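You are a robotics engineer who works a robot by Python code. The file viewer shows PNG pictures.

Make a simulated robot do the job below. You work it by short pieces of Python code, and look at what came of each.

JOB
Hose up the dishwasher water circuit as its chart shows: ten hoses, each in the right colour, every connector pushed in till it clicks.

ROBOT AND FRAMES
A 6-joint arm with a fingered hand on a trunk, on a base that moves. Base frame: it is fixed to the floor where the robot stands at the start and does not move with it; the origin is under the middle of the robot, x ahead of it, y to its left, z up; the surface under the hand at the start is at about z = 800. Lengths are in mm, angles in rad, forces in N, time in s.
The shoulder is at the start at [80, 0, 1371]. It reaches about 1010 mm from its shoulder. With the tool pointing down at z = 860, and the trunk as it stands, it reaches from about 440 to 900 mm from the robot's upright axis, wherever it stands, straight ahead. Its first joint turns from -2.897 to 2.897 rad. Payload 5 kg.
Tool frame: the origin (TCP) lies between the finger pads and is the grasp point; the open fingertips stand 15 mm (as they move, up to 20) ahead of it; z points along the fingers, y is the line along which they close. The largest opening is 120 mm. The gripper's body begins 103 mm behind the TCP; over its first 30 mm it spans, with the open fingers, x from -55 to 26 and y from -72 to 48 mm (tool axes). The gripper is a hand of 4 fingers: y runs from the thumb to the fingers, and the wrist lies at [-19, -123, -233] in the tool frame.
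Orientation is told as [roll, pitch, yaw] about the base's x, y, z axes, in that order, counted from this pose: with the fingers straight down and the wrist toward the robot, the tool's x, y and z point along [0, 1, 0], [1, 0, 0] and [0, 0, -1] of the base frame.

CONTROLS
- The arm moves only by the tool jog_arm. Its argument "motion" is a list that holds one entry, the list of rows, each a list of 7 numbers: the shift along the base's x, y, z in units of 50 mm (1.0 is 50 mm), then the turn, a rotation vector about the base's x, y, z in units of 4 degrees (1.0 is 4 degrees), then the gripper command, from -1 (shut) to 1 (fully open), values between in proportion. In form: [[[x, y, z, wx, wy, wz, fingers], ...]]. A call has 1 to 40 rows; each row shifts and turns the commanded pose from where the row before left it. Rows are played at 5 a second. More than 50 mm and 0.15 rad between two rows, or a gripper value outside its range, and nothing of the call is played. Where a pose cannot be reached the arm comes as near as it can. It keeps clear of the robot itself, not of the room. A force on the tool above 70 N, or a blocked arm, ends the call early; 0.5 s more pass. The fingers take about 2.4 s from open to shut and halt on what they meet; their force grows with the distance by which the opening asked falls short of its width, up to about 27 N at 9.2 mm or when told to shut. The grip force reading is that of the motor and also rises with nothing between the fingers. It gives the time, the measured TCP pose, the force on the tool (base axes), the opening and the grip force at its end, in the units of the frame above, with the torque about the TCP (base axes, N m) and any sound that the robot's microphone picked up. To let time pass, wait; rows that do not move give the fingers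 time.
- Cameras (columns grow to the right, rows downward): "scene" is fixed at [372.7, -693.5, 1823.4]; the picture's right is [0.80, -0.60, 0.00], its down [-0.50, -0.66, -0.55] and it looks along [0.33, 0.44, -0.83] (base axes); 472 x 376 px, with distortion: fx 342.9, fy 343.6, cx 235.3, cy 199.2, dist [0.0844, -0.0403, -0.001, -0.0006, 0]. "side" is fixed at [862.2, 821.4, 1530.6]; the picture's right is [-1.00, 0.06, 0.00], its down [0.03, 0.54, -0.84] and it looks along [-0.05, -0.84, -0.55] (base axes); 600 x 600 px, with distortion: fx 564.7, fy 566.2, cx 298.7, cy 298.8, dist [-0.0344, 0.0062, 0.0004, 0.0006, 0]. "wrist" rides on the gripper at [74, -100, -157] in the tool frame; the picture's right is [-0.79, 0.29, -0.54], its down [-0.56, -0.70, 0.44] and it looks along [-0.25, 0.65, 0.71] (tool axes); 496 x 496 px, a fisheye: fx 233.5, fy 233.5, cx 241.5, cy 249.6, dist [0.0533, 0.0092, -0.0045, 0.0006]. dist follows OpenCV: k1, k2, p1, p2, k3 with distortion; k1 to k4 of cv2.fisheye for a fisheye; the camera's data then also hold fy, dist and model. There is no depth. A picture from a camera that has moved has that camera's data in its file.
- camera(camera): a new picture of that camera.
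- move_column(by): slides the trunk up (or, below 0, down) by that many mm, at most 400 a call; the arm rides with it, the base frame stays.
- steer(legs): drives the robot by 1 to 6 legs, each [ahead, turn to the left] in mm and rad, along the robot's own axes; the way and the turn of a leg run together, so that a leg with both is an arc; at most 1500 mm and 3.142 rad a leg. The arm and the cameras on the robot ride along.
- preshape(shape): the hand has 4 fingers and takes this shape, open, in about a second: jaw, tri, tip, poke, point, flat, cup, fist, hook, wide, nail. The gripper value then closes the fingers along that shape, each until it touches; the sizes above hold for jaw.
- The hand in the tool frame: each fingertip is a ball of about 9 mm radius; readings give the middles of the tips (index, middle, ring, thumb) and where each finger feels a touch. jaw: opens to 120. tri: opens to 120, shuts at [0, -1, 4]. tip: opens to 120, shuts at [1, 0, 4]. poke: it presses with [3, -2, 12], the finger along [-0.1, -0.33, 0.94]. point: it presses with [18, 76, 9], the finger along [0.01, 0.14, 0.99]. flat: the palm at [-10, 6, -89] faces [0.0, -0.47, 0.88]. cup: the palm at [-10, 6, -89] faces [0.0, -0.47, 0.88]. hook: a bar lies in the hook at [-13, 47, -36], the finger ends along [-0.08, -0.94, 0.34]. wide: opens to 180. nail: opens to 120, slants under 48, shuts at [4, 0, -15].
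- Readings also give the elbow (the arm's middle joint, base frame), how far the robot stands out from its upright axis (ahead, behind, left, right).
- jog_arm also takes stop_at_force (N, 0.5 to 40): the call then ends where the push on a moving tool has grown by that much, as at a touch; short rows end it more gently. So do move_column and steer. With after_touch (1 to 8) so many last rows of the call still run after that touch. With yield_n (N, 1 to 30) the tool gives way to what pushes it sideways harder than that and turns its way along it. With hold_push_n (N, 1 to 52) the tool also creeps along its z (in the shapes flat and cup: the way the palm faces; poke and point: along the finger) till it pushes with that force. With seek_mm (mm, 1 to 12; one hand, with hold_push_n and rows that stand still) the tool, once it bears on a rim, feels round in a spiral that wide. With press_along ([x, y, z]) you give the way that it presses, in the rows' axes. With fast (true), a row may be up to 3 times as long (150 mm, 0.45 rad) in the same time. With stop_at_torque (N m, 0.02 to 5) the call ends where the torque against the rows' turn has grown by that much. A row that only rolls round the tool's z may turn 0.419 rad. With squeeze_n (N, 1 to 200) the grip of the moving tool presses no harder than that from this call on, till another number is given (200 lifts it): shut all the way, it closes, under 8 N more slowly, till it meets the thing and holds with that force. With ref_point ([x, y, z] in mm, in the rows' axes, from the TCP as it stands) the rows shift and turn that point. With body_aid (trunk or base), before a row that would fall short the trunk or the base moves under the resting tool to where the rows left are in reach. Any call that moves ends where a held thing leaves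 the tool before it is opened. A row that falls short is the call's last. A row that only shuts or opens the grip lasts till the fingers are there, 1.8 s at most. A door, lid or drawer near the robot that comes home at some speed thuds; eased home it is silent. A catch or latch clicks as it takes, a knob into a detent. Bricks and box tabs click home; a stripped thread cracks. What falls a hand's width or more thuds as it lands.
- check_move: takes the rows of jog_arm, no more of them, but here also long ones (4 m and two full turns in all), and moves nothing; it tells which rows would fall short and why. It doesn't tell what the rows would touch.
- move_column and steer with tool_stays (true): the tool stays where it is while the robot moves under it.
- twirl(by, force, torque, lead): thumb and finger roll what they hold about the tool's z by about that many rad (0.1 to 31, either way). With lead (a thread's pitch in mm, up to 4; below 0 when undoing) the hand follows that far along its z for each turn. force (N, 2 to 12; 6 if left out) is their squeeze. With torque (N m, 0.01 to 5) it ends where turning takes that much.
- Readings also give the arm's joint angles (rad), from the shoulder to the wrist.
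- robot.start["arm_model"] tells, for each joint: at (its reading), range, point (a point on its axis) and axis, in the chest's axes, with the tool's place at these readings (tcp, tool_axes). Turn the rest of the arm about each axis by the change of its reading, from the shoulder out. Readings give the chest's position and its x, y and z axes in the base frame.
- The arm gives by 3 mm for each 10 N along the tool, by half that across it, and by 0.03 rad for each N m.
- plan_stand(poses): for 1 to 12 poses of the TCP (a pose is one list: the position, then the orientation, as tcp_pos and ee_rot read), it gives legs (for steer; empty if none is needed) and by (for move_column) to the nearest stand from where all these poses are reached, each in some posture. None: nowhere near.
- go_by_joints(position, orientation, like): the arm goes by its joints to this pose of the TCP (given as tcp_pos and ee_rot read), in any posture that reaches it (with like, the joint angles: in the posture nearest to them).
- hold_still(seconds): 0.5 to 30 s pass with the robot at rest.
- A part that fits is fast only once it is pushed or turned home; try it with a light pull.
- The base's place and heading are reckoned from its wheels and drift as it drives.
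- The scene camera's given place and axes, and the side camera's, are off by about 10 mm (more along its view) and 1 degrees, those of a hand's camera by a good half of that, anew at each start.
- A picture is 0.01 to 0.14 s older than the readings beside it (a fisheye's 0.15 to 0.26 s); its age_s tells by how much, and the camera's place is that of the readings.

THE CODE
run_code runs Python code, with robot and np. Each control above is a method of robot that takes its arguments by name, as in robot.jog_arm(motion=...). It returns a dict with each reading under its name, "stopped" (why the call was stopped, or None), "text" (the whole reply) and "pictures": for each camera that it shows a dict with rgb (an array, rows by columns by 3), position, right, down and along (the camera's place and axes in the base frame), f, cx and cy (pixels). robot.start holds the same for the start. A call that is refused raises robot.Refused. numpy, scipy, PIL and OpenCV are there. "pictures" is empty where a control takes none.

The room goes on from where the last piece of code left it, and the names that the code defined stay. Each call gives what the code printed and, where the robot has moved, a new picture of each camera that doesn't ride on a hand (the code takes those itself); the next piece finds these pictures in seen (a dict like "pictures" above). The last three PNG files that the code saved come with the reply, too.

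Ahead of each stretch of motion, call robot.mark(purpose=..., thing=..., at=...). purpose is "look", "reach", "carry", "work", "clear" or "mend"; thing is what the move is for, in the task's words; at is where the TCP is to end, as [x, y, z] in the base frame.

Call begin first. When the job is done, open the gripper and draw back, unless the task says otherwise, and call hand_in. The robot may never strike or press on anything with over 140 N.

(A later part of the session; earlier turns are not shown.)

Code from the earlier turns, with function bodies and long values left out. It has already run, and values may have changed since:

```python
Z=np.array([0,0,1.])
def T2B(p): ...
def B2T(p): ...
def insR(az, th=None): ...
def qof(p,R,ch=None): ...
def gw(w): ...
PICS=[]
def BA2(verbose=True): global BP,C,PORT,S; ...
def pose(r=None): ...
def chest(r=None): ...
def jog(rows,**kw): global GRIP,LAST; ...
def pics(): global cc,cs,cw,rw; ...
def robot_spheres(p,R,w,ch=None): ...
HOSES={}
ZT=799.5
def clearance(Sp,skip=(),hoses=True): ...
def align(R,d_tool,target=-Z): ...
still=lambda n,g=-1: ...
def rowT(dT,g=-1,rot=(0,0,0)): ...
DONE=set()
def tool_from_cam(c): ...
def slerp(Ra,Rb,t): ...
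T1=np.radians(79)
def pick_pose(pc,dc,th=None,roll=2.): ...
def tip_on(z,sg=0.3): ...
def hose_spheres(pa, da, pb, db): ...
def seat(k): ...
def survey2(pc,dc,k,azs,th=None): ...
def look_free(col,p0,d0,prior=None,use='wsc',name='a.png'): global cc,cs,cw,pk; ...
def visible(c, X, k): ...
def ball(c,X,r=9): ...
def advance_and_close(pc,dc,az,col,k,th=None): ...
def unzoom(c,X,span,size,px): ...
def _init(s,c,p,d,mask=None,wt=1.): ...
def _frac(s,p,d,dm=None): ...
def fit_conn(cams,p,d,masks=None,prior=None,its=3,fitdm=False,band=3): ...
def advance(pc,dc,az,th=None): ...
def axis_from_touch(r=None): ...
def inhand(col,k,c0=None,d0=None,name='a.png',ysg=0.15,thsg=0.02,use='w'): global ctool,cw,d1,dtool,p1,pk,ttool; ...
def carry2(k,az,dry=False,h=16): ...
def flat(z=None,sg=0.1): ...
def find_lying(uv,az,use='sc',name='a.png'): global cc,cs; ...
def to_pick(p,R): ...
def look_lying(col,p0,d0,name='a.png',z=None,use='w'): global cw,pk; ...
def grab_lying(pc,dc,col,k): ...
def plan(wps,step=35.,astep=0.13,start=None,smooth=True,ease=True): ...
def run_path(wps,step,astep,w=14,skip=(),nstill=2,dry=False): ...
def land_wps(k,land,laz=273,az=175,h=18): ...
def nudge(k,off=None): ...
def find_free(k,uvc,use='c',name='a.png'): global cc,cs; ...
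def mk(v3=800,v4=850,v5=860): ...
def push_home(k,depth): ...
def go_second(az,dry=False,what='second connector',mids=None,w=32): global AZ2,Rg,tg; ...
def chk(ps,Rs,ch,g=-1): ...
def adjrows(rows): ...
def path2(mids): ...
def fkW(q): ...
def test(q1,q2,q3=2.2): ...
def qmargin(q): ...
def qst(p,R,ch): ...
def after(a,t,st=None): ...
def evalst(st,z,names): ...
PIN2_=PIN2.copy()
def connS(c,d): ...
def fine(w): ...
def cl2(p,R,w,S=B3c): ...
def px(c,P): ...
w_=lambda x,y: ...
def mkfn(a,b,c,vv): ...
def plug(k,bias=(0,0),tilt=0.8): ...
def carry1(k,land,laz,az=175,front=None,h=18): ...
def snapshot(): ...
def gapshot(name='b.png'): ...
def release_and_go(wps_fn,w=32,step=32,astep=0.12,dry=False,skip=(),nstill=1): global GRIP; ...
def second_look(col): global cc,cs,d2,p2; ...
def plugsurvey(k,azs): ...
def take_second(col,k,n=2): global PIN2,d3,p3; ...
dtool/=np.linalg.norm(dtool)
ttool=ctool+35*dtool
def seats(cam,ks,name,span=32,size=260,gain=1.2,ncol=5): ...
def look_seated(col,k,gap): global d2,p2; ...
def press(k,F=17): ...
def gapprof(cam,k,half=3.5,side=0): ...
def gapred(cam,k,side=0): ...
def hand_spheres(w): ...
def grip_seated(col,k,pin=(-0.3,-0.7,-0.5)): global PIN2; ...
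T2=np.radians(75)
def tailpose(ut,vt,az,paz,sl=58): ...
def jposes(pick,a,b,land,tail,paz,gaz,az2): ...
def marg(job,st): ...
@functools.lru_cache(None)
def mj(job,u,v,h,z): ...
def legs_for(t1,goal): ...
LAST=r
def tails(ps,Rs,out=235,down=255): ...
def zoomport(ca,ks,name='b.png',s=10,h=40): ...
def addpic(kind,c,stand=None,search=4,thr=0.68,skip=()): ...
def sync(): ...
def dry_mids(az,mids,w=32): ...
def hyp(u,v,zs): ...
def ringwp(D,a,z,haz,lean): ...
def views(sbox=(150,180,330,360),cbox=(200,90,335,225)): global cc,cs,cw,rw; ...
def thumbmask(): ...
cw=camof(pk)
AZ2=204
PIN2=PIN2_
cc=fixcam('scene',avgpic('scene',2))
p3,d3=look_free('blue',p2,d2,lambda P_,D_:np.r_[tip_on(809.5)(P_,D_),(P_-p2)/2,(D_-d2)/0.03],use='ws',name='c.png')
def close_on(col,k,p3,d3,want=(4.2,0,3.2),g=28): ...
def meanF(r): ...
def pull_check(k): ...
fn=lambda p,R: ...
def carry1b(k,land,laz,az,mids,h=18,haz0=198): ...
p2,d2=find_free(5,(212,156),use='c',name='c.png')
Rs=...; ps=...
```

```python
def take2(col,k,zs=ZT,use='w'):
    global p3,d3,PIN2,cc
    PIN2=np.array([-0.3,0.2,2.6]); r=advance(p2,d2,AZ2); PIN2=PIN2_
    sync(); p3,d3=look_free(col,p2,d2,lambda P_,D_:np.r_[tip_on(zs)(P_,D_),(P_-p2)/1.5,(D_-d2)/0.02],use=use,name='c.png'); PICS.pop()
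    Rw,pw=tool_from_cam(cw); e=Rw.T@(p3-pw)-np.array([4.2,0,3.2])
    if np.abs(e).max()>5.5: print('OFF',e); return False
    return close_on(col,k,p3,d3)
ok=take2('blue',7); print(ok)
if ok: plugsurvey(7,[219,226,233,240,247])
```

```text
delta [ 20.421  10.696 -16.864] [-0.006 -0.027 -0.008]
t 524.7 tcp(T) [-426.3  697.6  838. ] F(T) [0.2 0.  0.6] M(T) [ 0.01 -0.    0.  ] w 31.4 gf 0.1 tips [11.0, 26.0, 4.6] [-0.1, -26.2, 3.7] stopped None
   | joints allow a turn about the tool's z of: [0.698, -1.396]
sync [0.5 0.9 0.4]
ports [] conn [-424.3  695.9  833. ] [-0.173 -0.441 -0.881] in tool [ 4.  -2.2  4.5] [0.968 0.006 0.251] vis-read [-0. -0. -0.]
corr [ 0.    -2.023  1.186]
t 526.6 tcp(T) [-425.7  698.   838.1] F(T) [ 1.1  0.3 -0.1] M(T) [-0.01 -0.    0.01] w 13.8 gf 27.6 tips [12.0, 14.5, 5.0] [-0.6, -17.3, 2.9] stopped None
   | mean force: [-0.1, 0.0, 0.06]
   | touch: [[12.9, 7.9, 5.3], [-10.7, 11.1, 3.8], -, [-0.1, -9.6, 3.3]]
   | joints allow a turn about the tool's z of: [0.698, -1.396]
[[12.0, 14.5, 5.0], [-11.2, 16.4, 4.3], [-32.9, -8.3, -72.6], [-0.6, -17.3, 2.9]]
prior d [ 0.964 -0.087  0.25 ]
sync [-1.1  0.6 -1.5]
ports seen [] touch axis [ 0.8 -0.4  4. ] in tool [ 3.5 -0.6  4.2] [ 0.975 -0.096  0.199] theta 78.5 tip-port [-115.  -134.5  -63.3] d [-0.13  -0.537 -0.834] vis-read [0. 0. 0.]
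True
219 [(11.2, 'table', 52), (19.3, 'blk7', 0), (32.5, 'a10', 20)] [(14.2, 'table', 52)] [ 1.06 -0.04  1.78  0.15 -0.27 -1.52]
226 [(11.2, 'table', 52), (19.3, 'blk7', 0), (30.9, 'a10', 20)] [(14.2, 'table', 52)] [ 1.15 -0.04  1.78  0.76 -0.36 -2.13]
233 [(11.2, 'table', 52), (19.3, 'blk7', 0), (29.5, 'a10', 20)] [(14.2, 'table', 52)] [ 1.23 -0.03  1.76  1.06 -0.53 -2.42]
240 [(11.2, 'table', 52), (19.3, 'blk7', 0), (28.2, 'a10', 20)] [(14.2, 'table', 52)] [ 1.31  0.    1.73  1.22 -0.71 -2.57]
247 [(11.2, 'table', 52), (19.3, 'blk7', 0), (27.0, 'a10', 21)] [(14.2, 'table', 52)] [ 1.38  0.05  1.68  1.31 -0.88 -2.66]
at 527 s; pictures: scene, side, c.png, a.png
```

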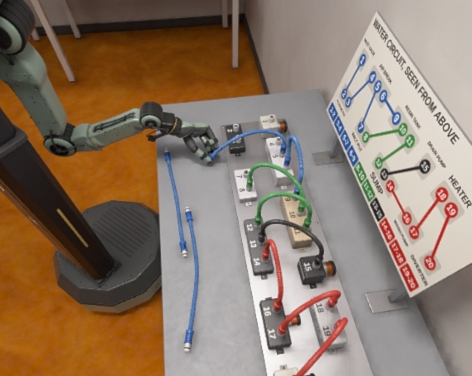

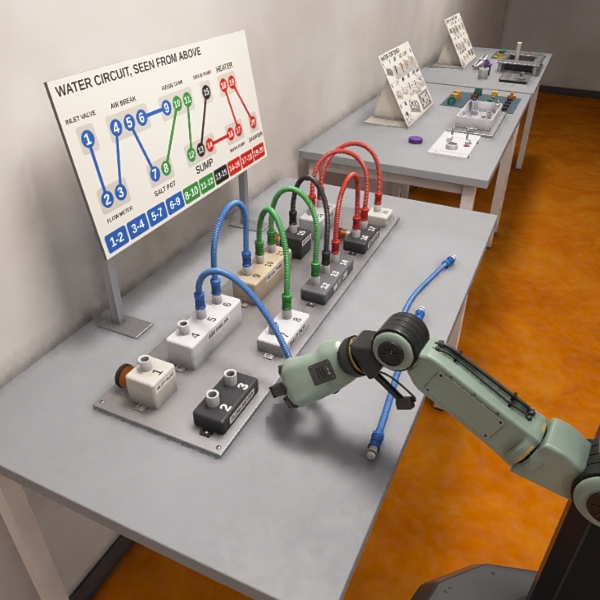

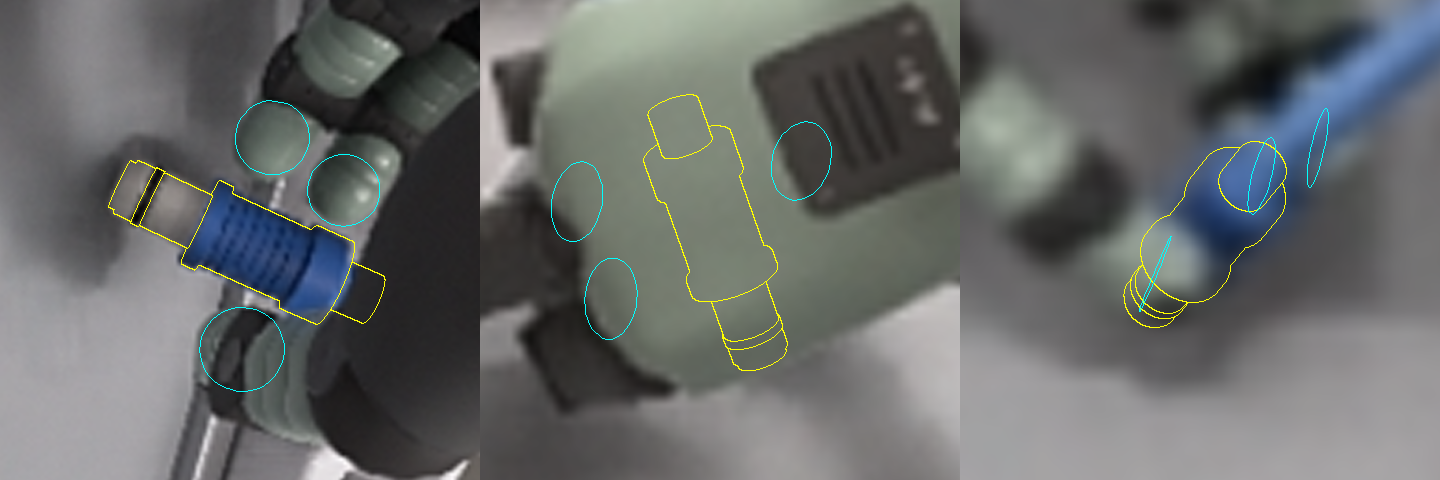

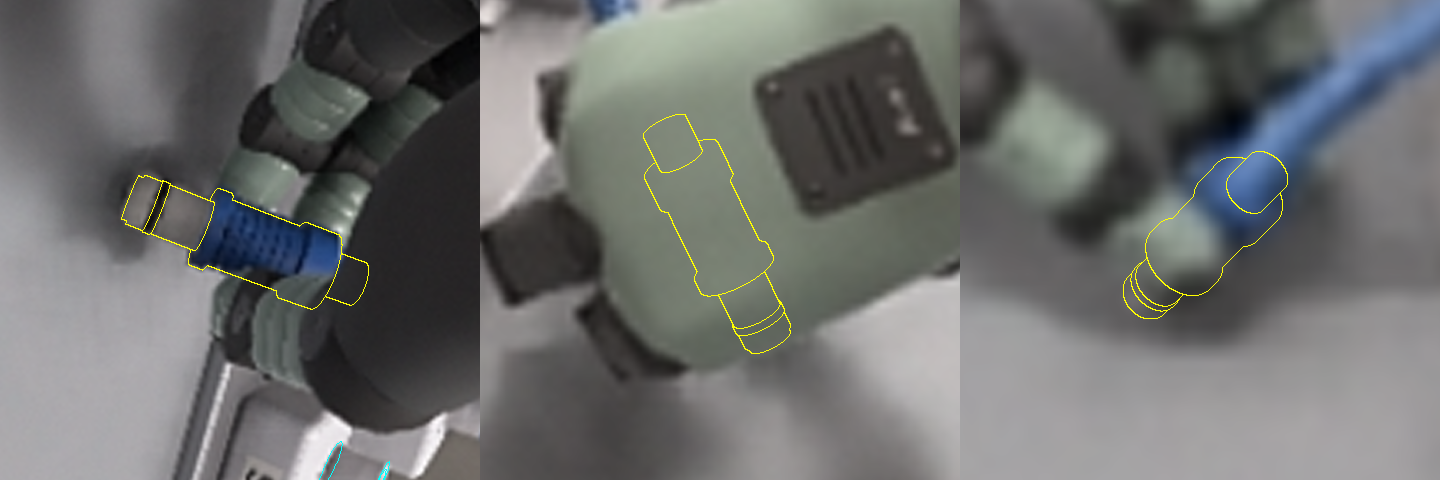

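```python
carry2(7,238,dry=True,h=17)
p,R=pose(); Ri=align(insR(238,T2),dtool); pre=PORT[7]+Z*17-Ri@ttool
wps=[(p+Z*30+(pre-p)*np.array([.08,.08,0]),slerp(R,Ri,0.25),-1),(np.r_[(p*0.45+pre*0.55)[:2],pre[2]+4],slerp(R,Ri,0.8),-1),(pre,Ri,-1,14)]
robot.mark(purpose='carry',thing='blue hose connector to port 7',at=(pre-Z*37).tolist())
r=run_path(wps,20,0.09,skip=('cur',))
sync(); inhand('blue',7,thsg=0.02); zoomport(cw,[7,4])
```

```text
[(21.8, 'table', 'sph0', 'row0'), (32.8, 'a10', 'sph20', 'row12'), (37.0, 'port7', 'sph0', 'row12'), (39.6, 'blk2', 'sph55', 'row0')] tip [(10.0, 'port7', 10), (29.4, 'table', 0)] seated [(13.7, 'table', 52), (21.8, 'blk7', 0)]
13 rows; qmin [ 0.93 -0.2   1.84  0.09 -1.07 -2.37] qmax [ 1.29  0.    2.2   1.05 -0.7  -1.37] max dq 0.12
13 rows; qmin [ 0.93 -0.2   1.84  0.09 -1.07 -2.37] qmax [ 1.29  0.    2.2   1.05 -0.7  -1.37] max dq 0.14
[(23.2, 'table', 'sph0', 'row0'), (32.8, 'a10', 'sph20', 'row12'), (37.0, 'port7', 'sph0', 'row12'), (39.8, 'blk2', 'sph55', 'row0')]
every row is in reach 15
t 530.1 tcp(T) [-315.2  810.2  922.9] F(T) [-0.8 -0.4  0. ] M(T) [-0.04  0.01 -0.01] w 13.6 gf 26.8 tips [12.0, 14.5, 5.0] [-0.6, -17.3, 2.9] stopped None
   | mean force: [-0.18, 0.08, -0.28]
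   | touch: [[12.0, 7.6, 4.9], [-11.0, 10.7, 2.7], -, [0.5, -9.9, 2.8]]
   | joints allow a turn about the tool's z of: [0.698, -1.92]
   err(T) [0.2 0.9 1.1]
sync [-2.2  0.8  0.2]
ports seen [7] touch axis [ 0.7 -0.6  2.4] in tool [ 3.7 -0.6  4.1] [ 0.965 -0.059  0.256] theta 75.1 tip-port [ 0.2  0.9 17.6] d [ 0.002  0.067 -0.998] vis-read [-0.3  0.  -0.5]
at 530 s; pictures: scene, side, a.png, b.png
```

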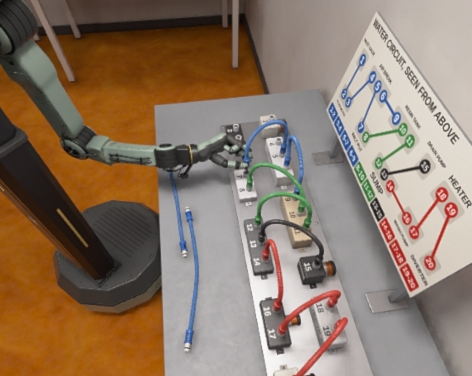

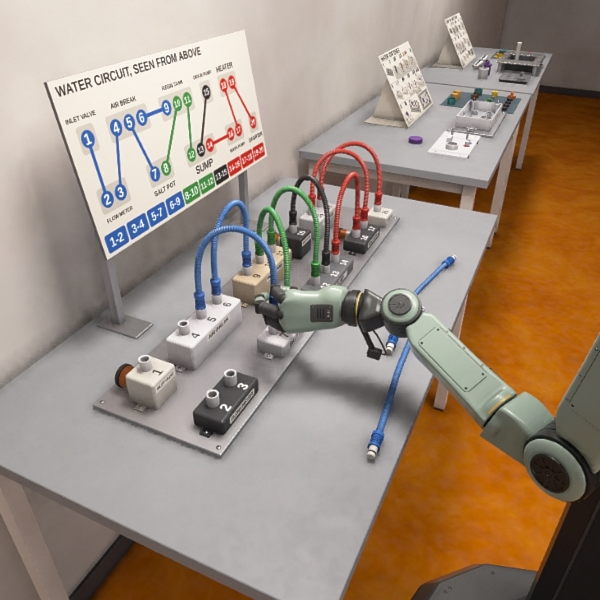

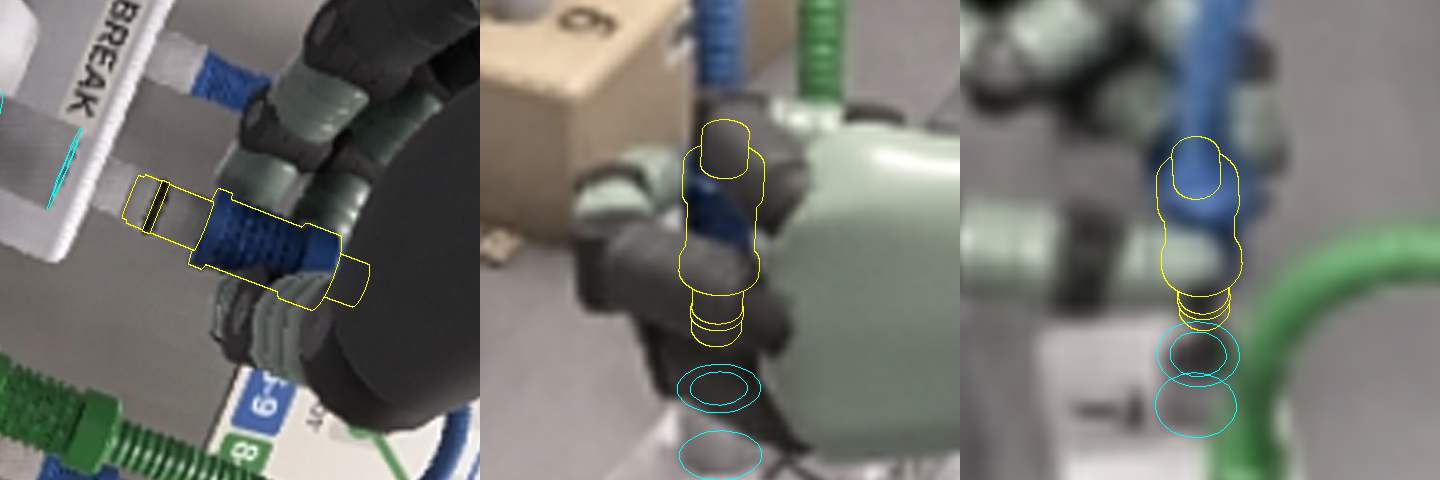

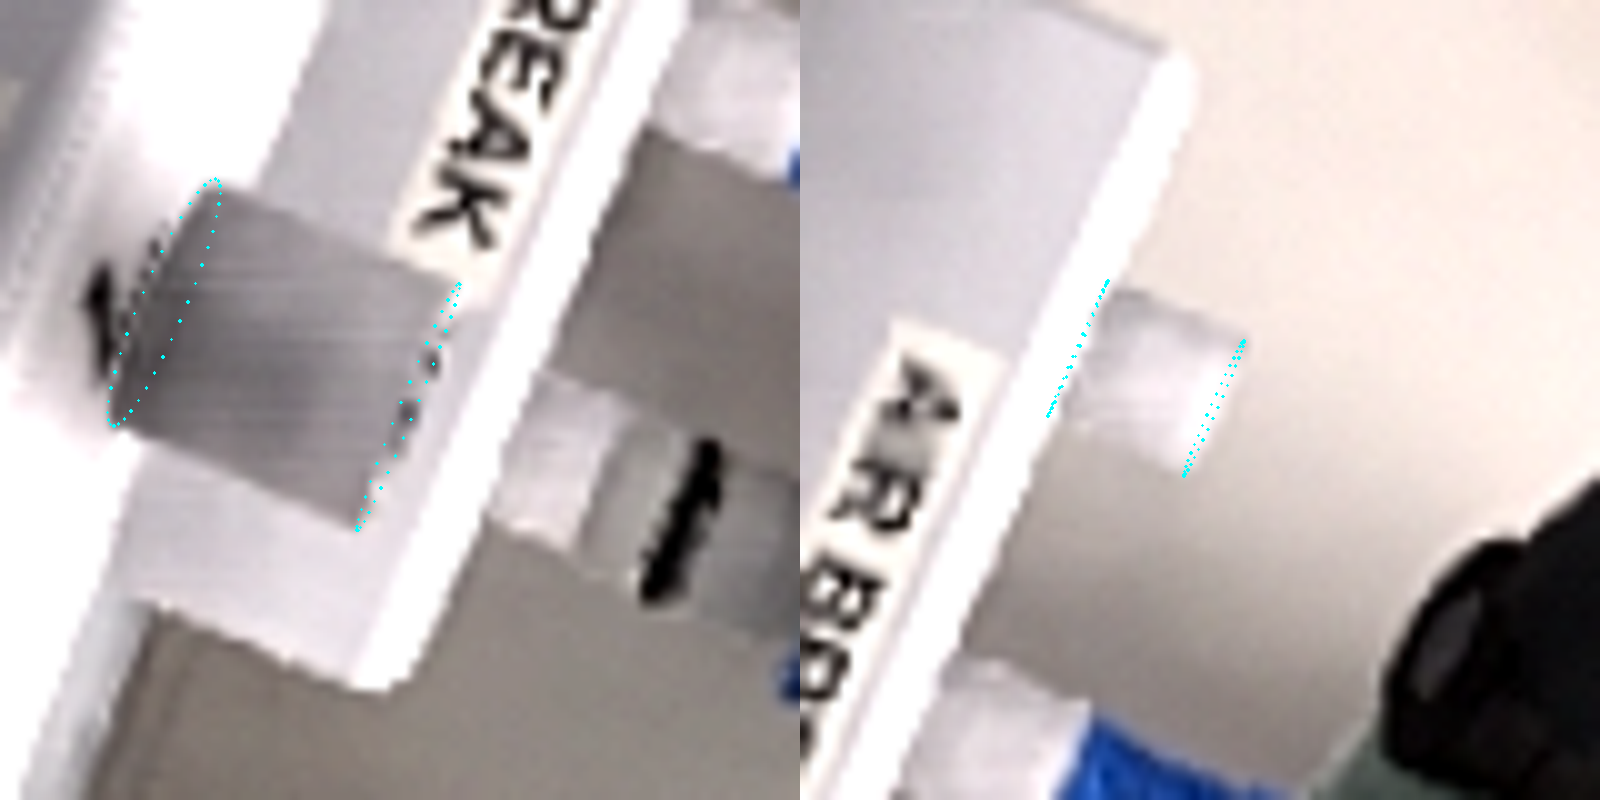

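```python
ok=plug(7,bias=(0,-0.3),tilt=0.6)
```

```text
t 531.1 tcp(T) [-314.9  810.7  908.8] F(T) [ 0.4  0.8 -0.5] M(T) [0.01 0.03 0.01] w 13.6 gf 26.6 tips [11.8, 13.8, 4.4] [1.1, -17.7, 2.5] stopped None
   | touch: [[12.1, 8.8, 5.7], [-10.8, 10.1, 3.6], -, [0.3, -9.9, 2.5]]
   | joints allow a turn about the tool's z of: [0.698, -1.92]
above rim [0.  2.1 3.2]
t 533.0 tcp(T) [-314.5  810.   898.2] F(T) [ 1.1 -0.2 -3.2] M(T) [-0.01 -0.03  0.01] w 13.5 gf 26.9 tips [11.8, 13.8, 4.4] [1.1, -17.7, 2.5] stopped stopped in row 5: the force on the tool changed by as much as was asked; the commanded pose now lies on the row's line, as far along as the tool got
   | touch: [[10.5, 9.1, 4.4], [-10.6, 10.1, 1.9], -, [2.4, -11.3, 3.1]]
   | joints allow a turn about the tool's z of: [0.698, -2.094]
   | stopped in row 5: the force on the tool changed by as much as was asked; the commanded pose now lies on the row's line, as far along as the tool got
tip [ 0.6  1.4 -7.4]
t 535.2 tcp(T) [-313.8  811.1  885. ] F(T) [-4.4  4.6 18.3] M(T) [0.17 0.15 0.01] w 13.7 gf 27.4 tips [11.6, 13.9, 4.9] [-0.6, -16.7, 2.7] stopped None
   | touch: [[12.5, 8.7, 4.7], [-12.7, 11.1, 2.6], -, [-1.2, -10.2, 1.8]]
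   | joints allow a turn about the tool's z of: [0.698, -2.094]
   | heard: snap
push moved [  0.7   1.1 -13.2]
t 536.3 tcp(T) [-314.5  811.4  887.2] F(T) [-1.8  0.3 -3.9] M(T) [ 0.02  0.02 -0.02] w 13.9 gf 27.3 tips [11.6, 13.9, 4.9] [0.6, -17.0, 3.5] stopped None
   | mean force: [0.8, 1.2, -3.22]
   | touch: [[12.5, 8.0, 5.6], [-10.4, 9.5, 3.6], -, [0.6, -10.3, 1.6]]
   | joints allow a turn about the tool's z of: [0.698, -2.094]
pull rose 2.2 F 3.22
t 537.0 tcp(T) [-314.4  811.7  887.7] F(T) [-0.7 -0.7 -9.1] M(T) [0.02 0.03 0.03] w 13.8 gf 27.1 tips [13.2, 14.0, 4.5] [1.1, -16.9, 3.0] stopped None
   | mean force: [-0.93, 1.02, -7.73]
   | touch: [[13.4, 8.3, 5.4], [-11.5, 9.9, 3.9], -, [0.8, -10.3, 2.9]]
   | joints allow a turn about the tool's z of: [0.698, -2.094]
pull rose 2.7 F 7.73
t 537.5 tcp(T) [-314.6  811.5  887.1] F(T) [-0.6  1.3  0.3] M(T) [ 0.03  0.04 -0.01] w 13.9 gf 27.3 tips [12.4, 15.2, 5.4] [0.4, -17.6, 2.8] stopped None
   | touch: [[13.3, 8.1, 4.8], [-10.8, 10.0, 3.4], -, [0.5, -9.4, 1.8]]
   | joints allow a turn about the tool's z of: [0.698, -2.094]
HELD
at 538 s; pictures: scene, side, b.png
```

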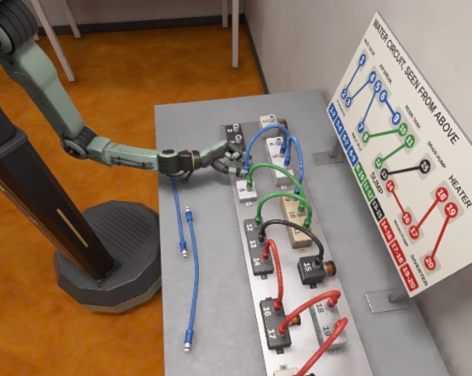

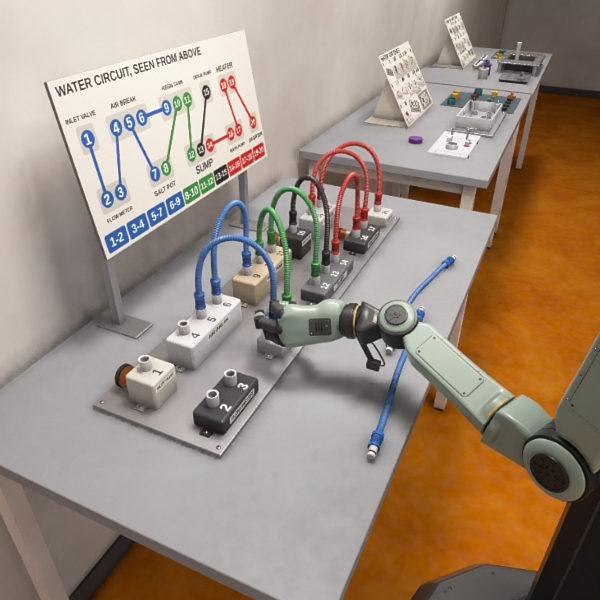

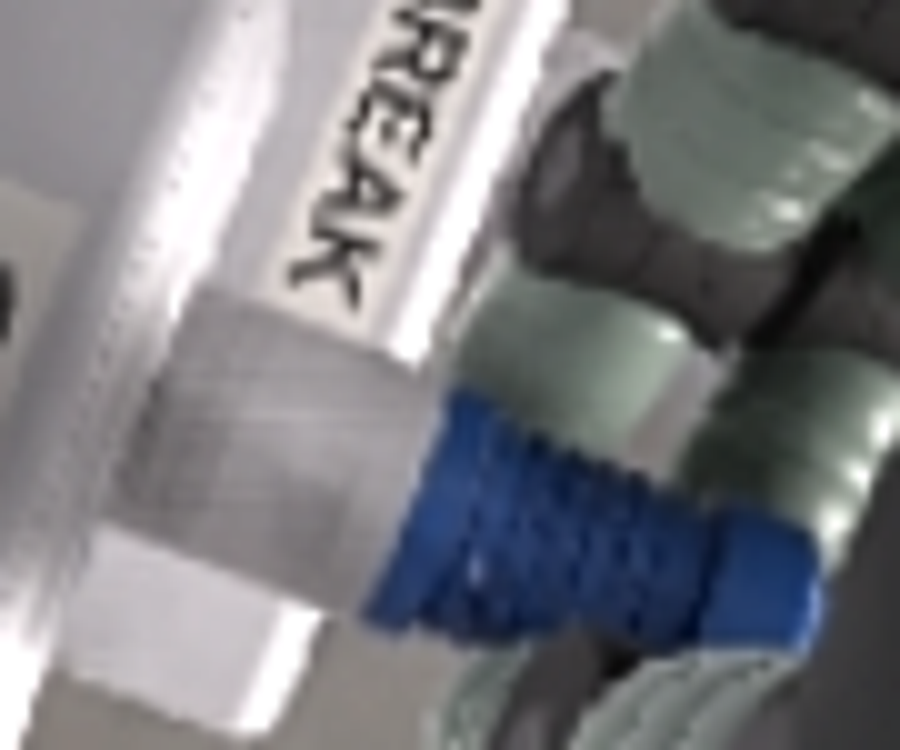

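```python
def pull_check(k):
    F0=max(LAST['ft_force'][2],0); pb=pose()[0]; up_=0.62*F0+3.6
    def get(r): return -(meanF(r)[2]+r['ft_force'][2])/2
    r=jog([rowT([0,0,up_/3])]*3+still(2)); F=get(r); rise=pose()[0][2]-pb[2]; print('pull rose',round(rise,1),'F',F)
    for i in range(3):
        if F>=4.2 or rise>0.3*(F0+max(F,0))+2: break
        r=jog([rowT([0,0,min(3.0,(4.7-F)*0.45)])]+still(2)); F=get(r); rise=pose()[0][2]-pb[2]; print('pull rose',round(rise,1),'F',F)
    ok=F>=4.2 and rise<0.3*(F0+F)+2
    if ok:
        r=jog([rowT([0,0,-(0.6*F+1.0)])]); DONE.add(k)
    pics(); gapshot(); print('HELD' if ok else 'NOT HELD'); return ok
HOSES.pop('cur',None); HOSES['a5']=hose_spheres(seat(5),-Z,seat(7),-Z); sync()
pf,df=find_lying((-477,535),180,use='sc'); tg,Rp=pick_pose(pf,df); print(B2T(tg),qof(tg,Rp),qof(tg+Z*50,Rp),B2T(chest()[0]))
print(chk([tg+Z*50,tg+Z*22,tg-Z*6],[Rp]*3,chest()))
c0=np.array([5,-1,7.5]); d0=np.array([np.sin(np.radians(77.5)),0,np.cos(np.radians(77.5))])
for k in (4,1):
  for a_ in (168,172,176,180,186,192,198,204,210,216):
    R_=align(insR(a_,T1),d0); s_=PORT[k]-Z*22.5-R_@(c0+35*d0); q=qof(s_,R_)
    print(k,a_,clearance(robot_spheres(s_,R_,14),skip=('port%d'%k,))[:3],None if q is None else q.round(2))
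```

```text
sync [-1.3 -0.7 -2.4]
lying at [-472.6  534.7  810.1] [-0.997 -0.074 -0.003]
[-467.727  535.594  814.093] [ 1.315 -0.358  2.347  0.499 -1.482 -0.444] [ 1.315 -0.3    2.465  0.498 -1.636 -0.36 ] [-446.137  163.022 1328.6  ]
every row is in reach
4 168 [(16.5, 'port1', 47), (19.9, 'blk4', 0), (33.5, 'blk1', 52)] None
4 172 [(16.1, 'port1', 46), (19.9, 'blk4', 0), (33.9, 'sol1', 45)] [ 0.55  0.93  0.35 -1.47 -1.27  0.38]
4 176 [(14.3, 'port1', 46), (19.9, 'blk4', 0), (33.9, 'sol1', 45)] [ 0.55  0.79  0.65 -1.44 -1.21  0.22]
4 180 [(14.1, 'port1', 46), (19.9, 'blk4', 0), (24.7, 'blk2', 52)] [ 0.56  0.7   0.81 -1.41 -1.15  0.12]
4 186 [(13.0, 'port1', 45), (15.2, 'blk2', 52), (19.9, 'blk4', 0)] [ 0.57  0.6   0.99 -1.36 -1.05  0.01]
4 192 [(9.8, 'port2', 52), (10.5, 'blk2', 52), (11.9, 'port1', 45)] [ 0.59  0.52  1.13 -1.29 -0.94 -0.1 ]
4 198 [(-3.5, 'port2', 52), (10.2, 'blk2', 52), (11.9, 'port1', 45)] [ 0.61  0.45  1.24 -1.21 -0.83 -0.2 ]
4 204 [(2.3, 'port2', 52), (10.2, 'blk2', 52), (12.6, 'port1', 45)] [ 0.65  0.4   1.33 -1.11 -0.72 -0.33]
4 210 [(10.2, 'blk2', 52), (14.1, 'port2', 52), (14.8, 'port1', 9)] [ 0.68  0.35  1.41 -0.96 -0.62 -0.48]
4 216 [(12.3, 'blk2', 52), (19.6, 'port1', 9), (19.9, 'blk4', 0)] [ 0.73  0.31  1.47 -0.76 -0.52 -0.68]
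1 168 [(19.9, 'blk1', 0), (20.2, 'sol1', 0), (54.2, 'table', 52)] None
1 172 [(19.9, 'blk1', 0), (20.2, 'sol1', 0), (54.2, 'table', 52)] None
1 176 [(19.9, 'blk1', 0), (20.2, 'sol1', 0), (54.2, 'table', 52)] None
1 180 [(19.9, 'blk1', 0), (20.3, 'sol1', 0), (54.2, 'table', 52)] None
1 186 [(19.9, 'blk1', 0), (20.4, 'sol1', 0), (54.2, 'table', 52)] [ 0.39  0.75  0.71 -1.42 -1.21  0.18]
1 192 [(19.9, 'blk1', 0), (20.5, 'sol1', 0), (54.2, 'table', 52)] [ 0.4   0.64  0.92 -1.38 -1.11  0.06]
1 198 [(19.9, 'blk1', 0), (20.6, 'sol1', 0), (54.2, 'table', 52)] [ 0.41  0.55  1.07 -1.33 -1.01 -0.05]
1 204 [(19.9, 'blk1', 0), (20.9, 'sol1', 0), (54.2, 'table', 52)] [ 0.43  0.48  1.2  -1.26 -0.9  -0.15]
1 210 [(19.9, 'blk1', 0), (21.2, 'sol1', 0), (53.2, 'board', 52)] [ 0.46  0.42  1.3  -1.17 -0.79 -0.26]
1 216 [(19.9, 'blk1', 0), (21.6, 'sol1', 0), (42.5, 'blk2', 52)] [ 0.5   0.36  1.38 -1.05 -0.68 -0.39]
at 538 s; pictures: scene, side, a.png
```

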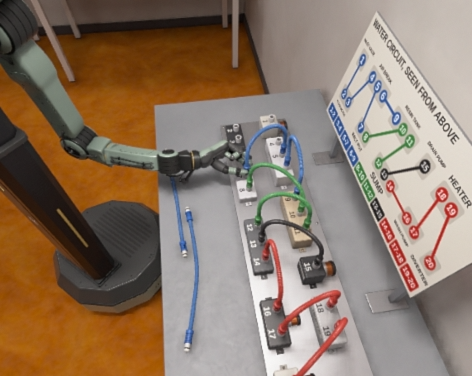

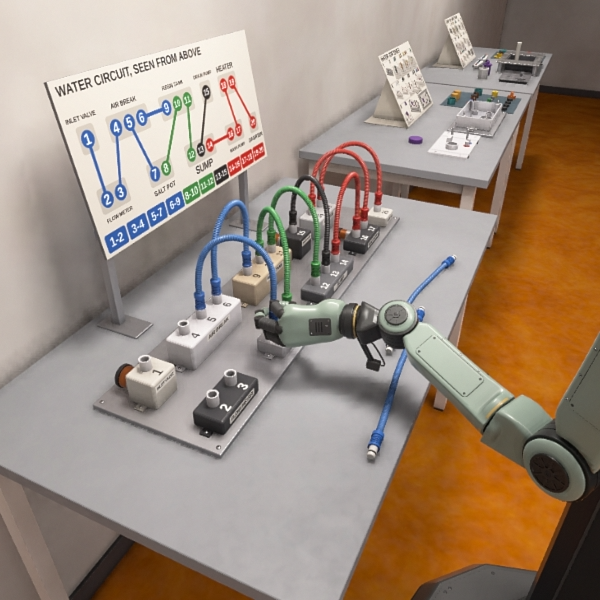

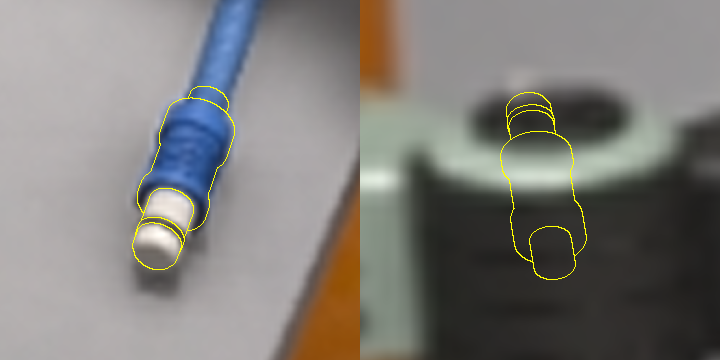

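```python
fn=lambda p,R:[(p-R[:,2]*42+Z*8,R,None),(T2B([-385,690,897]),slerp(R,Rp,.45),None),(T2B([-440,585,868]),slerp(R,Rp,.88),gw(30)),(tg+Z*22+T2B([6,8,12]),slerp(R,Rp,.99),gw(30)),(tg+Z*22,Rp,gw(30))]
release_and_go(fn,w=32,step=38,astep=0.13,nstill=2,dry=True)
p,R=pose(); rows,ps,Rs=plan(fn(p,R),38,0.13)
for x,y in zip(ps,Rs): print(B2T(x).round(),qof(x,y).round(2),clearance(robot_spheres(x,y,32))[:2])
```

```text
16 rows; qmin [ 1.18 -0.34  1.84  0.36 -1.58 -2.39] qmax [ 1.31 -0.04  2.41  1.05 -0.7  -0.4 ] max dq 0.26
[(9.9, 'a5', 'sph10', 'row0'), (12.5, 'B2', 'sph10', 'row15'), (19.5, 'port7', 'sph0', 'row0'), (20.0, 'table', 'sph10', 'row15')]
every row is in reach
[-324.  793.  895.] [ 1.29 -0.04  1.84  1.06 -0.7  -2.4 ] [(9.7, 'a5', 10), (19.1, 'port7', 0)]
[-338.  769.  902.] [ 1.28 -0.11  1.95  0.97 -0.71 -2.27] [(30.2, 'B2', 52), (30.8, 'a5', 10)]
[-349.  752.  902.] [ 1.25 -0.14  2.03  0.82 -0.74 -2.02] [(41.5, 'B2', 52), (45.0, 'a5', 10)]
[-357.  738.  901.] [ 1.23 -0.16  2.1   0.68 -0.78 -1.78] [(51.2, 'blk7', 0), (57.1, 'a5', 10)]
[-364.  726.  900.] [ 1.21 -0.17  2.15  0.57 -0.85 -1.56] [(58.8, 'blk7', 0), (67.7, 'a5', 10)]
[-371.  714.  899.] [ 1.2  -0.17  2.2   0.48 -0.93 -1.38] [(67.4, 'blk7', 0), (72.9, 'blk2', 56)]
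[-379.  701.  898.] [ 1.19 -0.17  2.24  0.42 -1.02 -1.22] [(75.8, 'blk7', 10), (76.7, 'blk2', 56)]
[-387.  686.  897.] [ 1.18 -0.17  2.28  0.38 -1.12 -1.07] [(78.8, 'table', 20), (82.1, 'blk2', 0)]
[-396.  670.  894.] [ 1.19 -0.17  2.32  0.37 -1.21 -0.94] [(76.1, 'table', 20), (89.4, 'blk2', 0)]
[-405.  654.  890.] [ 1.19 -0.17  2.34  0.36 -1.3  -0.83] [(72.4, 'table', 20), (96.6, 'B2', 23)]
[-414.  636.  885.] [ 1.21 -0.17  2.36  0.37 -1.38 -0.72] [(67.9, 'table', 20), (83.3, 'B2', 22)]
[-423.  618.  879.] [ 1.22 -0.18  2.38  0.39 -1.45 -0.63] [(62.4, 'table', 20), (67.2, 'B2', 20)]
[-434.  597.  872.] [ 1.25 -0.2   2.39  0.42 -1.51 -0.54] [(50.1, 'B2', 20), (56.3, 'table', 20)]
[-446.  573.  864.] [ 1.28 -0.24  2.41  0.45 -1.56 -0.46] [(34.0, 'B2', 20), (48.8, 'table', 20)]
[-461.  544.  849.] [ 1.31 -0.3   2.41  0.49 -1.58 -0.4 ] [(18.9, 'B2', 20), (32.9, 'table', 10)]
[-468.  536.  836.] [ 1.31 -0.34  2.4   0.5  -1.55 -0.41] [(12.5, 'B2', 10), (20.0, 'table', 10)]
at 538 s; pictures: scene, side
```

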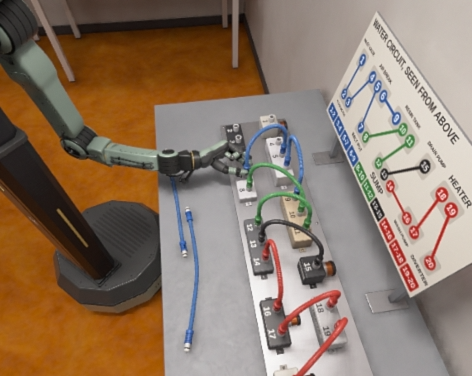

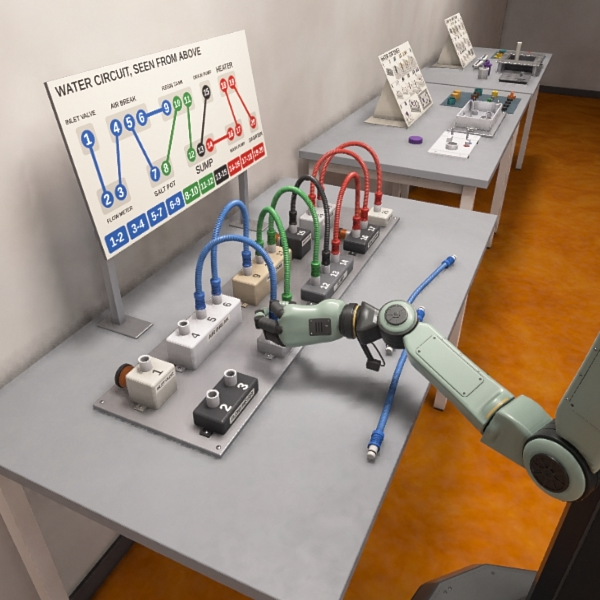

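```python
robot.mark(purpose='reach',thing='blue hose for 3-4',at=tg.tolist())
r=release_and_go(fn,w=32,step=38,astep=0.13,nstill=2)
sync(); pf,df=look_lying('blue',pf,df,name='b.png')
```

```text
16 rows; qmin [ 1.18 -0.34  1.84  0.36 -1.58 -2.39] qmax [ 1.31 -0.04  2.41  1.05 -0.7  -0.4 ] max dq 0.26
[(9.9, 'a5', 'sph10', 'row0'), (12.5, 'B2', 'sph10', 'row15'), (19.5, 'port7', 'sph0', 'row0'), (20.0, 'table', 'sph10', 'row15')]
every row is in reach
t 539.1 tcp(T) [-314.3  810.6  882.4] F(T) [0.4 0.  0.6] M(T) [ 0.    0.   -0.01] w 32.8 gf 0.1 tips [12.2, 24.8, 5.7] [-0.1, -25.6, 2.8] stopped None
   | joints allow a turn about the tool's z of: [0.698, -2.094]
t 542.8 tcp(T) [-470.5  536.7  836.6] F(T) [-0.3  0.3  0.2] M(T) [-0.01  0.03 -0.02] w 31.5 gf 0.0 tips [12.2, 24.8, 5.7] [-0.1, -25.6, 2.8] stopped None
   | mean force: [-0.03, -0.03, -0.35]
   | joints allow a turn about the tool's z of: [1.396, -0.873]
   err(T) [-2.8  1.1  0.5]
sync [ 0.  -1.  -0.4]
ports [2, 3] conn [-474.4  535.1  810.1] [-0.999 -0.053  0.001] in tool [ 0.1 -2.3 26.5] vis-read [ 0.5 -0.3 -0.1]
at 543 s; pictures: scene, side, gap.png, b.png
```

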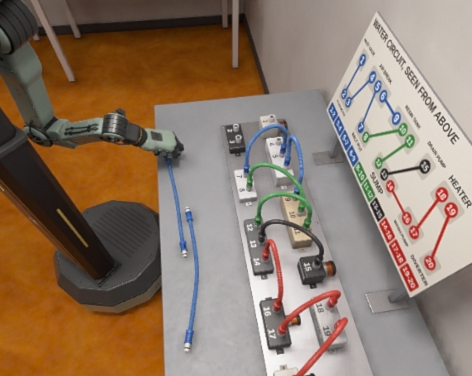

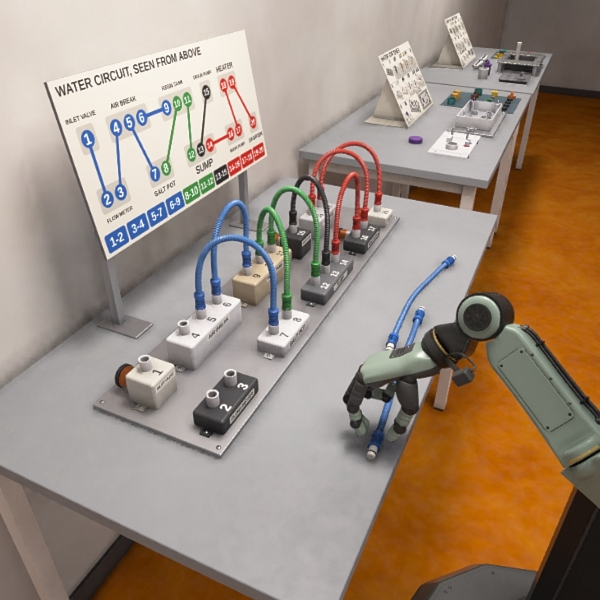

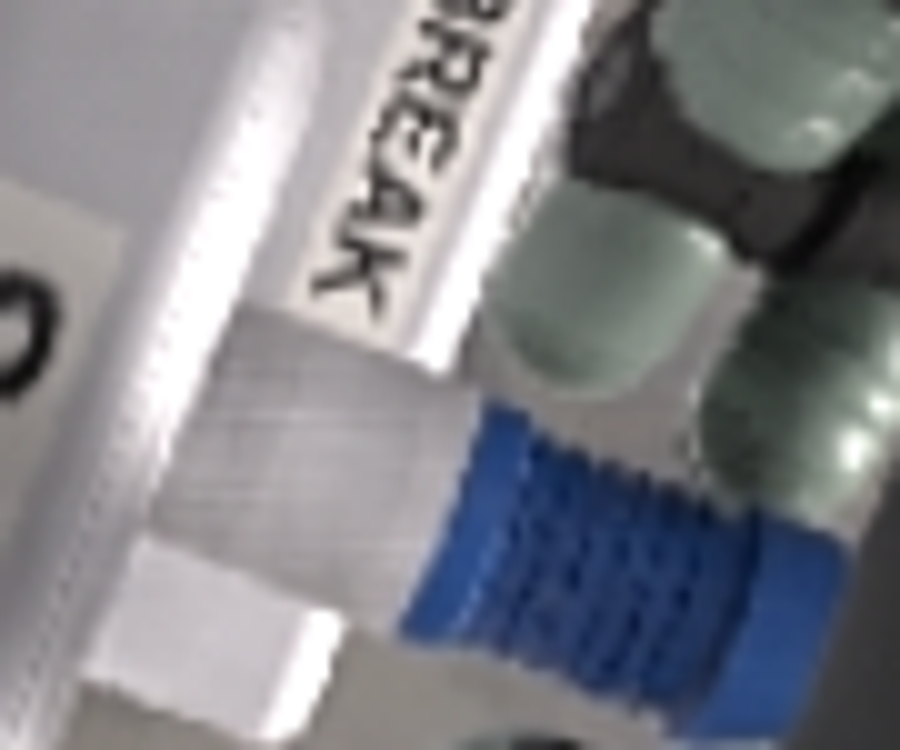

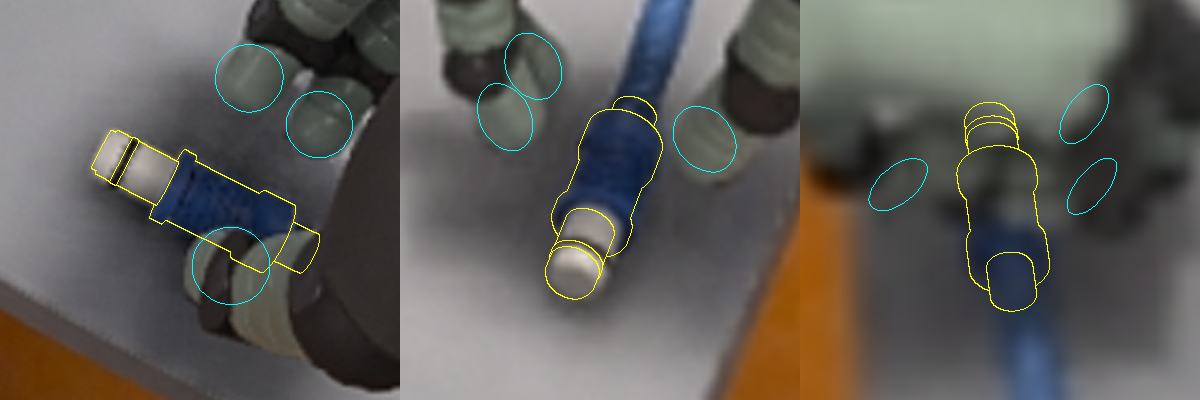

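```python
grab_lying(pf,df,'blue',4); HOSES.pop('B2',None); sync()
wps,pre=carry1b(4,(-440,935),255,182,[[-570,610,950],[-570,720,1075,198,345,38],[-505,850,1105,190,295,29]])
p,R=pose(); wps[0]=(p+Z*42+T2B([-22,18,0]),wps[0][1],-1,25)
rows,ps,Rs=plan(wps,30,0.13); tails(ps,Rs); run_path(wps,30,0.13,dry=True)
```

```text
delta [ -0.309  -1.015 -21.994]
t 544.6 tcp(T) [-469.5  535.   817.2] F(T) [-0.5 -0.1  0.1] M(T) [ 0.02 -0.02 -0.03] w 31.5 gf 0.1 tips [12.2, 24.8, 5.7] [-0.1, -25.6, 2.8] stopped stopped in row 7: the force on the tool changed by as much as was asked; the commanded pose now lies on the row's line, as far along as the tool got
   | joints allow a turn about the tool's z of: [0.349, -1.047]
   | stopped in row 7: the force on the tool changed by as much as was asked; the commanded pose now lies on the row's line, as far along as the tool got
went down [  0.175  -2.217 -18.966] middle tip z 811.0849382166982 index 814.9389848159361 thumb 813.3849545124284
t 546.5 tcp(T) [-469.6  534.3  816.9] F(T) [1.8 1.2 2.3] M(T) [ 0.02 -0.04  0.  ] w 11.9 gf 26.7 tips [10.7, 12.4, 4.9] [0.4, -19.1, 2.1] stopped None
   | mean force: [0.25, -0.74, 2.99]
   | touch: [[10.8, 5.7, 5.7], [-11.1, 9.5, 5.4], -, [0.2, -11.7, 4.6]]
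   | joints allow a turn about the tool's z of: [0.349, -1.047]
[[10.7, 12.4, 4.9], [-9.2, 13.3, 5.4], [-32.8, -7.9, -71.9], [0.4, -19.1, 2.1]]
ports seen [2, 3] touch axis [-0.4 -2.6  6.8] in tool [ 3.6 -2.   9. ] [ 0.987 -0.021  0.157] theta 81.0 tip-port [ -85.5 -423.9  -83. ] d [-0.997 -0.075  0.031] vis-read [ 0.1 -1.9  0.7]
sync [-1.9  1.   0.3]
[-474.  536.  828.] [ 1.25 -0.38  2.41  0.43 -1.45 -0.38] 4 89 tail [-240.  554.  573.]
[-485.  545.  848.] [ 1.12 -0.39  2.47  0.32 -1.42 -0.31] 5 85 tail [-251.  564.  593.]
[-500.  556.  870.] [ 0.95 -0.38  2.53  0.14 -1.39 -0.21] 5 80 tail [-266.  575.  615.]
[-525.  569.  892.] [ 0.69 -0.35  2.56 -0.12 -1.4  -0.07] 4 73 tail [-291.  587.  637.]
[-551.  585.  916.] [ 0.46 -0.28  2.56 -0.37 -1.46  0.02] 4 66 tail [-317.  600.  661.]
[-568.  603.  940.] [ 0.31 -0.2   2.54 -0.56 -1.51  0.01] 3 59 tail [-334.  614.  685.]
[-570.  622.  967.] [ 0.26 -0.12  2.52 -0.66 -1.55 -0.05] 1 54 tail [-335.  625.  712.]
[-570.  645. 1000.] [ 0.25 -0.01  2.49 -0.74 -1.6  -0.14] 358 50 tail [-335.  637.  745.]
[-570.  670. 1033.] [ 0.24  0.09  2.46 -0.81 -1.61 -0.23] 355 46 tail [-336.  650.  778.]
[-570.  697. 1060.] [ 0.25  0.18  2.4  -0.87 -1.59 -0.29] 352 42 tail [-337.  663.  805.]
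[-570.  725. 1077.] [ 0.25  0.23  2.31 -0.93 -1.54 -0.31] 347 38 tail [-341.  671.  822.]
[-560.  757. 1088.] [ 0.27  0.28  2.19 -1.03 -1.45 -0.28] 337 34 tail [-344.  665.  833.]
[-542.  792. 1097.] [ 0.31  0.32  2.06 -1.13 -1.34 -0.24] 325 31 tail [-349.  658.  842.]
[-520.  827. 1103.] [ 0.36  0.36  1.92 -1.23 -1.25 -0.16] 311 29 tail [-365.  650.  848.]
[-501.  856. 1105.] [ 0.4   0.4   1.77 -1.36 -1.17 -0.07] 298 28 tail [-392.  648.  850.]
[-480.  885. 1101.] [ 0.45  0.46  1.62 -1.44 -1.13  0.  ] 287 26 tail [-410.  661.  846.]
[-458.  912. 1093.] [ 0.49  0.52  1.45 -1.55 -1.11  0.09] 276 25 tail [-433.  679.  838.]
[-444.  930. 1083.] [ 0.52  0.57  1.29 -1.66 -1.12  0.19] 264 25 tail [-467.  696.  828.]
[-441.  933. 1069.] [ 0.52  0.58  1.21 -1.71 -1.13  0.25] 259 25 tail [-484.  702.  814.]
[-441.  934. 1048.] [ 0.52  0.58  1.16 -1.73 -1.14  0.29] 259 24 tail [-485.  703.  793.]
[-440.  935. 1027.] [ 0.53  0.58  1.11 -1.73 -1.14  0.31] 259 22 tail [-485.  705.  772.]
[-438.  940. 1007.] [ 0.53  0.59  1.09 -1.64 -1.14  0.22] 259 16 tail [-483.  709.  752.]
[-435.  946.  988.] [ 0.54  0.62  1.05 -1.56 -1.13  0.13] 259 10 tail [-481.  715.  733.]
[-434.  950.  971.] [ 0.54  0.64  1.01 -1.48 -1.14  0.05] 259 5 tail [-480.  720.  716.]
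[-433.  953.  957.] [ 0.55  0.65  0.97 -1.44 -1.14  0.03] 259 1 tail [-479.  722.  702.]
[-432.  953.  951.] [ 0.55  0.66  0.95 -1.43 -1.14  0.01] 140 0 tail [-612. 1105.  696.]
26 rows; qmin [ 0.24 -0.39  0.95 -1.73 -1.61 -0.38] qmax [ 1.25  0.66  2.56  0.43 -1.11  0.31] max dq 0.26
[(12.4, 'table', 'sph10', 'row0'), (38.0, 'port4', 'sph0', 'row25'), (42.5, 'blk2', 'sph52', 'row25'), (44.1, 'port2', 'sph52', 'row25')]
would fall short: row 4, 5, 6, 8, 9 (row 4: the arm would meet the robot's body; short by 37.0 mm and 0.122 rad; another posture of the arm reaches the last pose; with body_aid the robot looks for a place from which the rows are in reach) 28
at 546 s; pictures: scene, side, a.png
```

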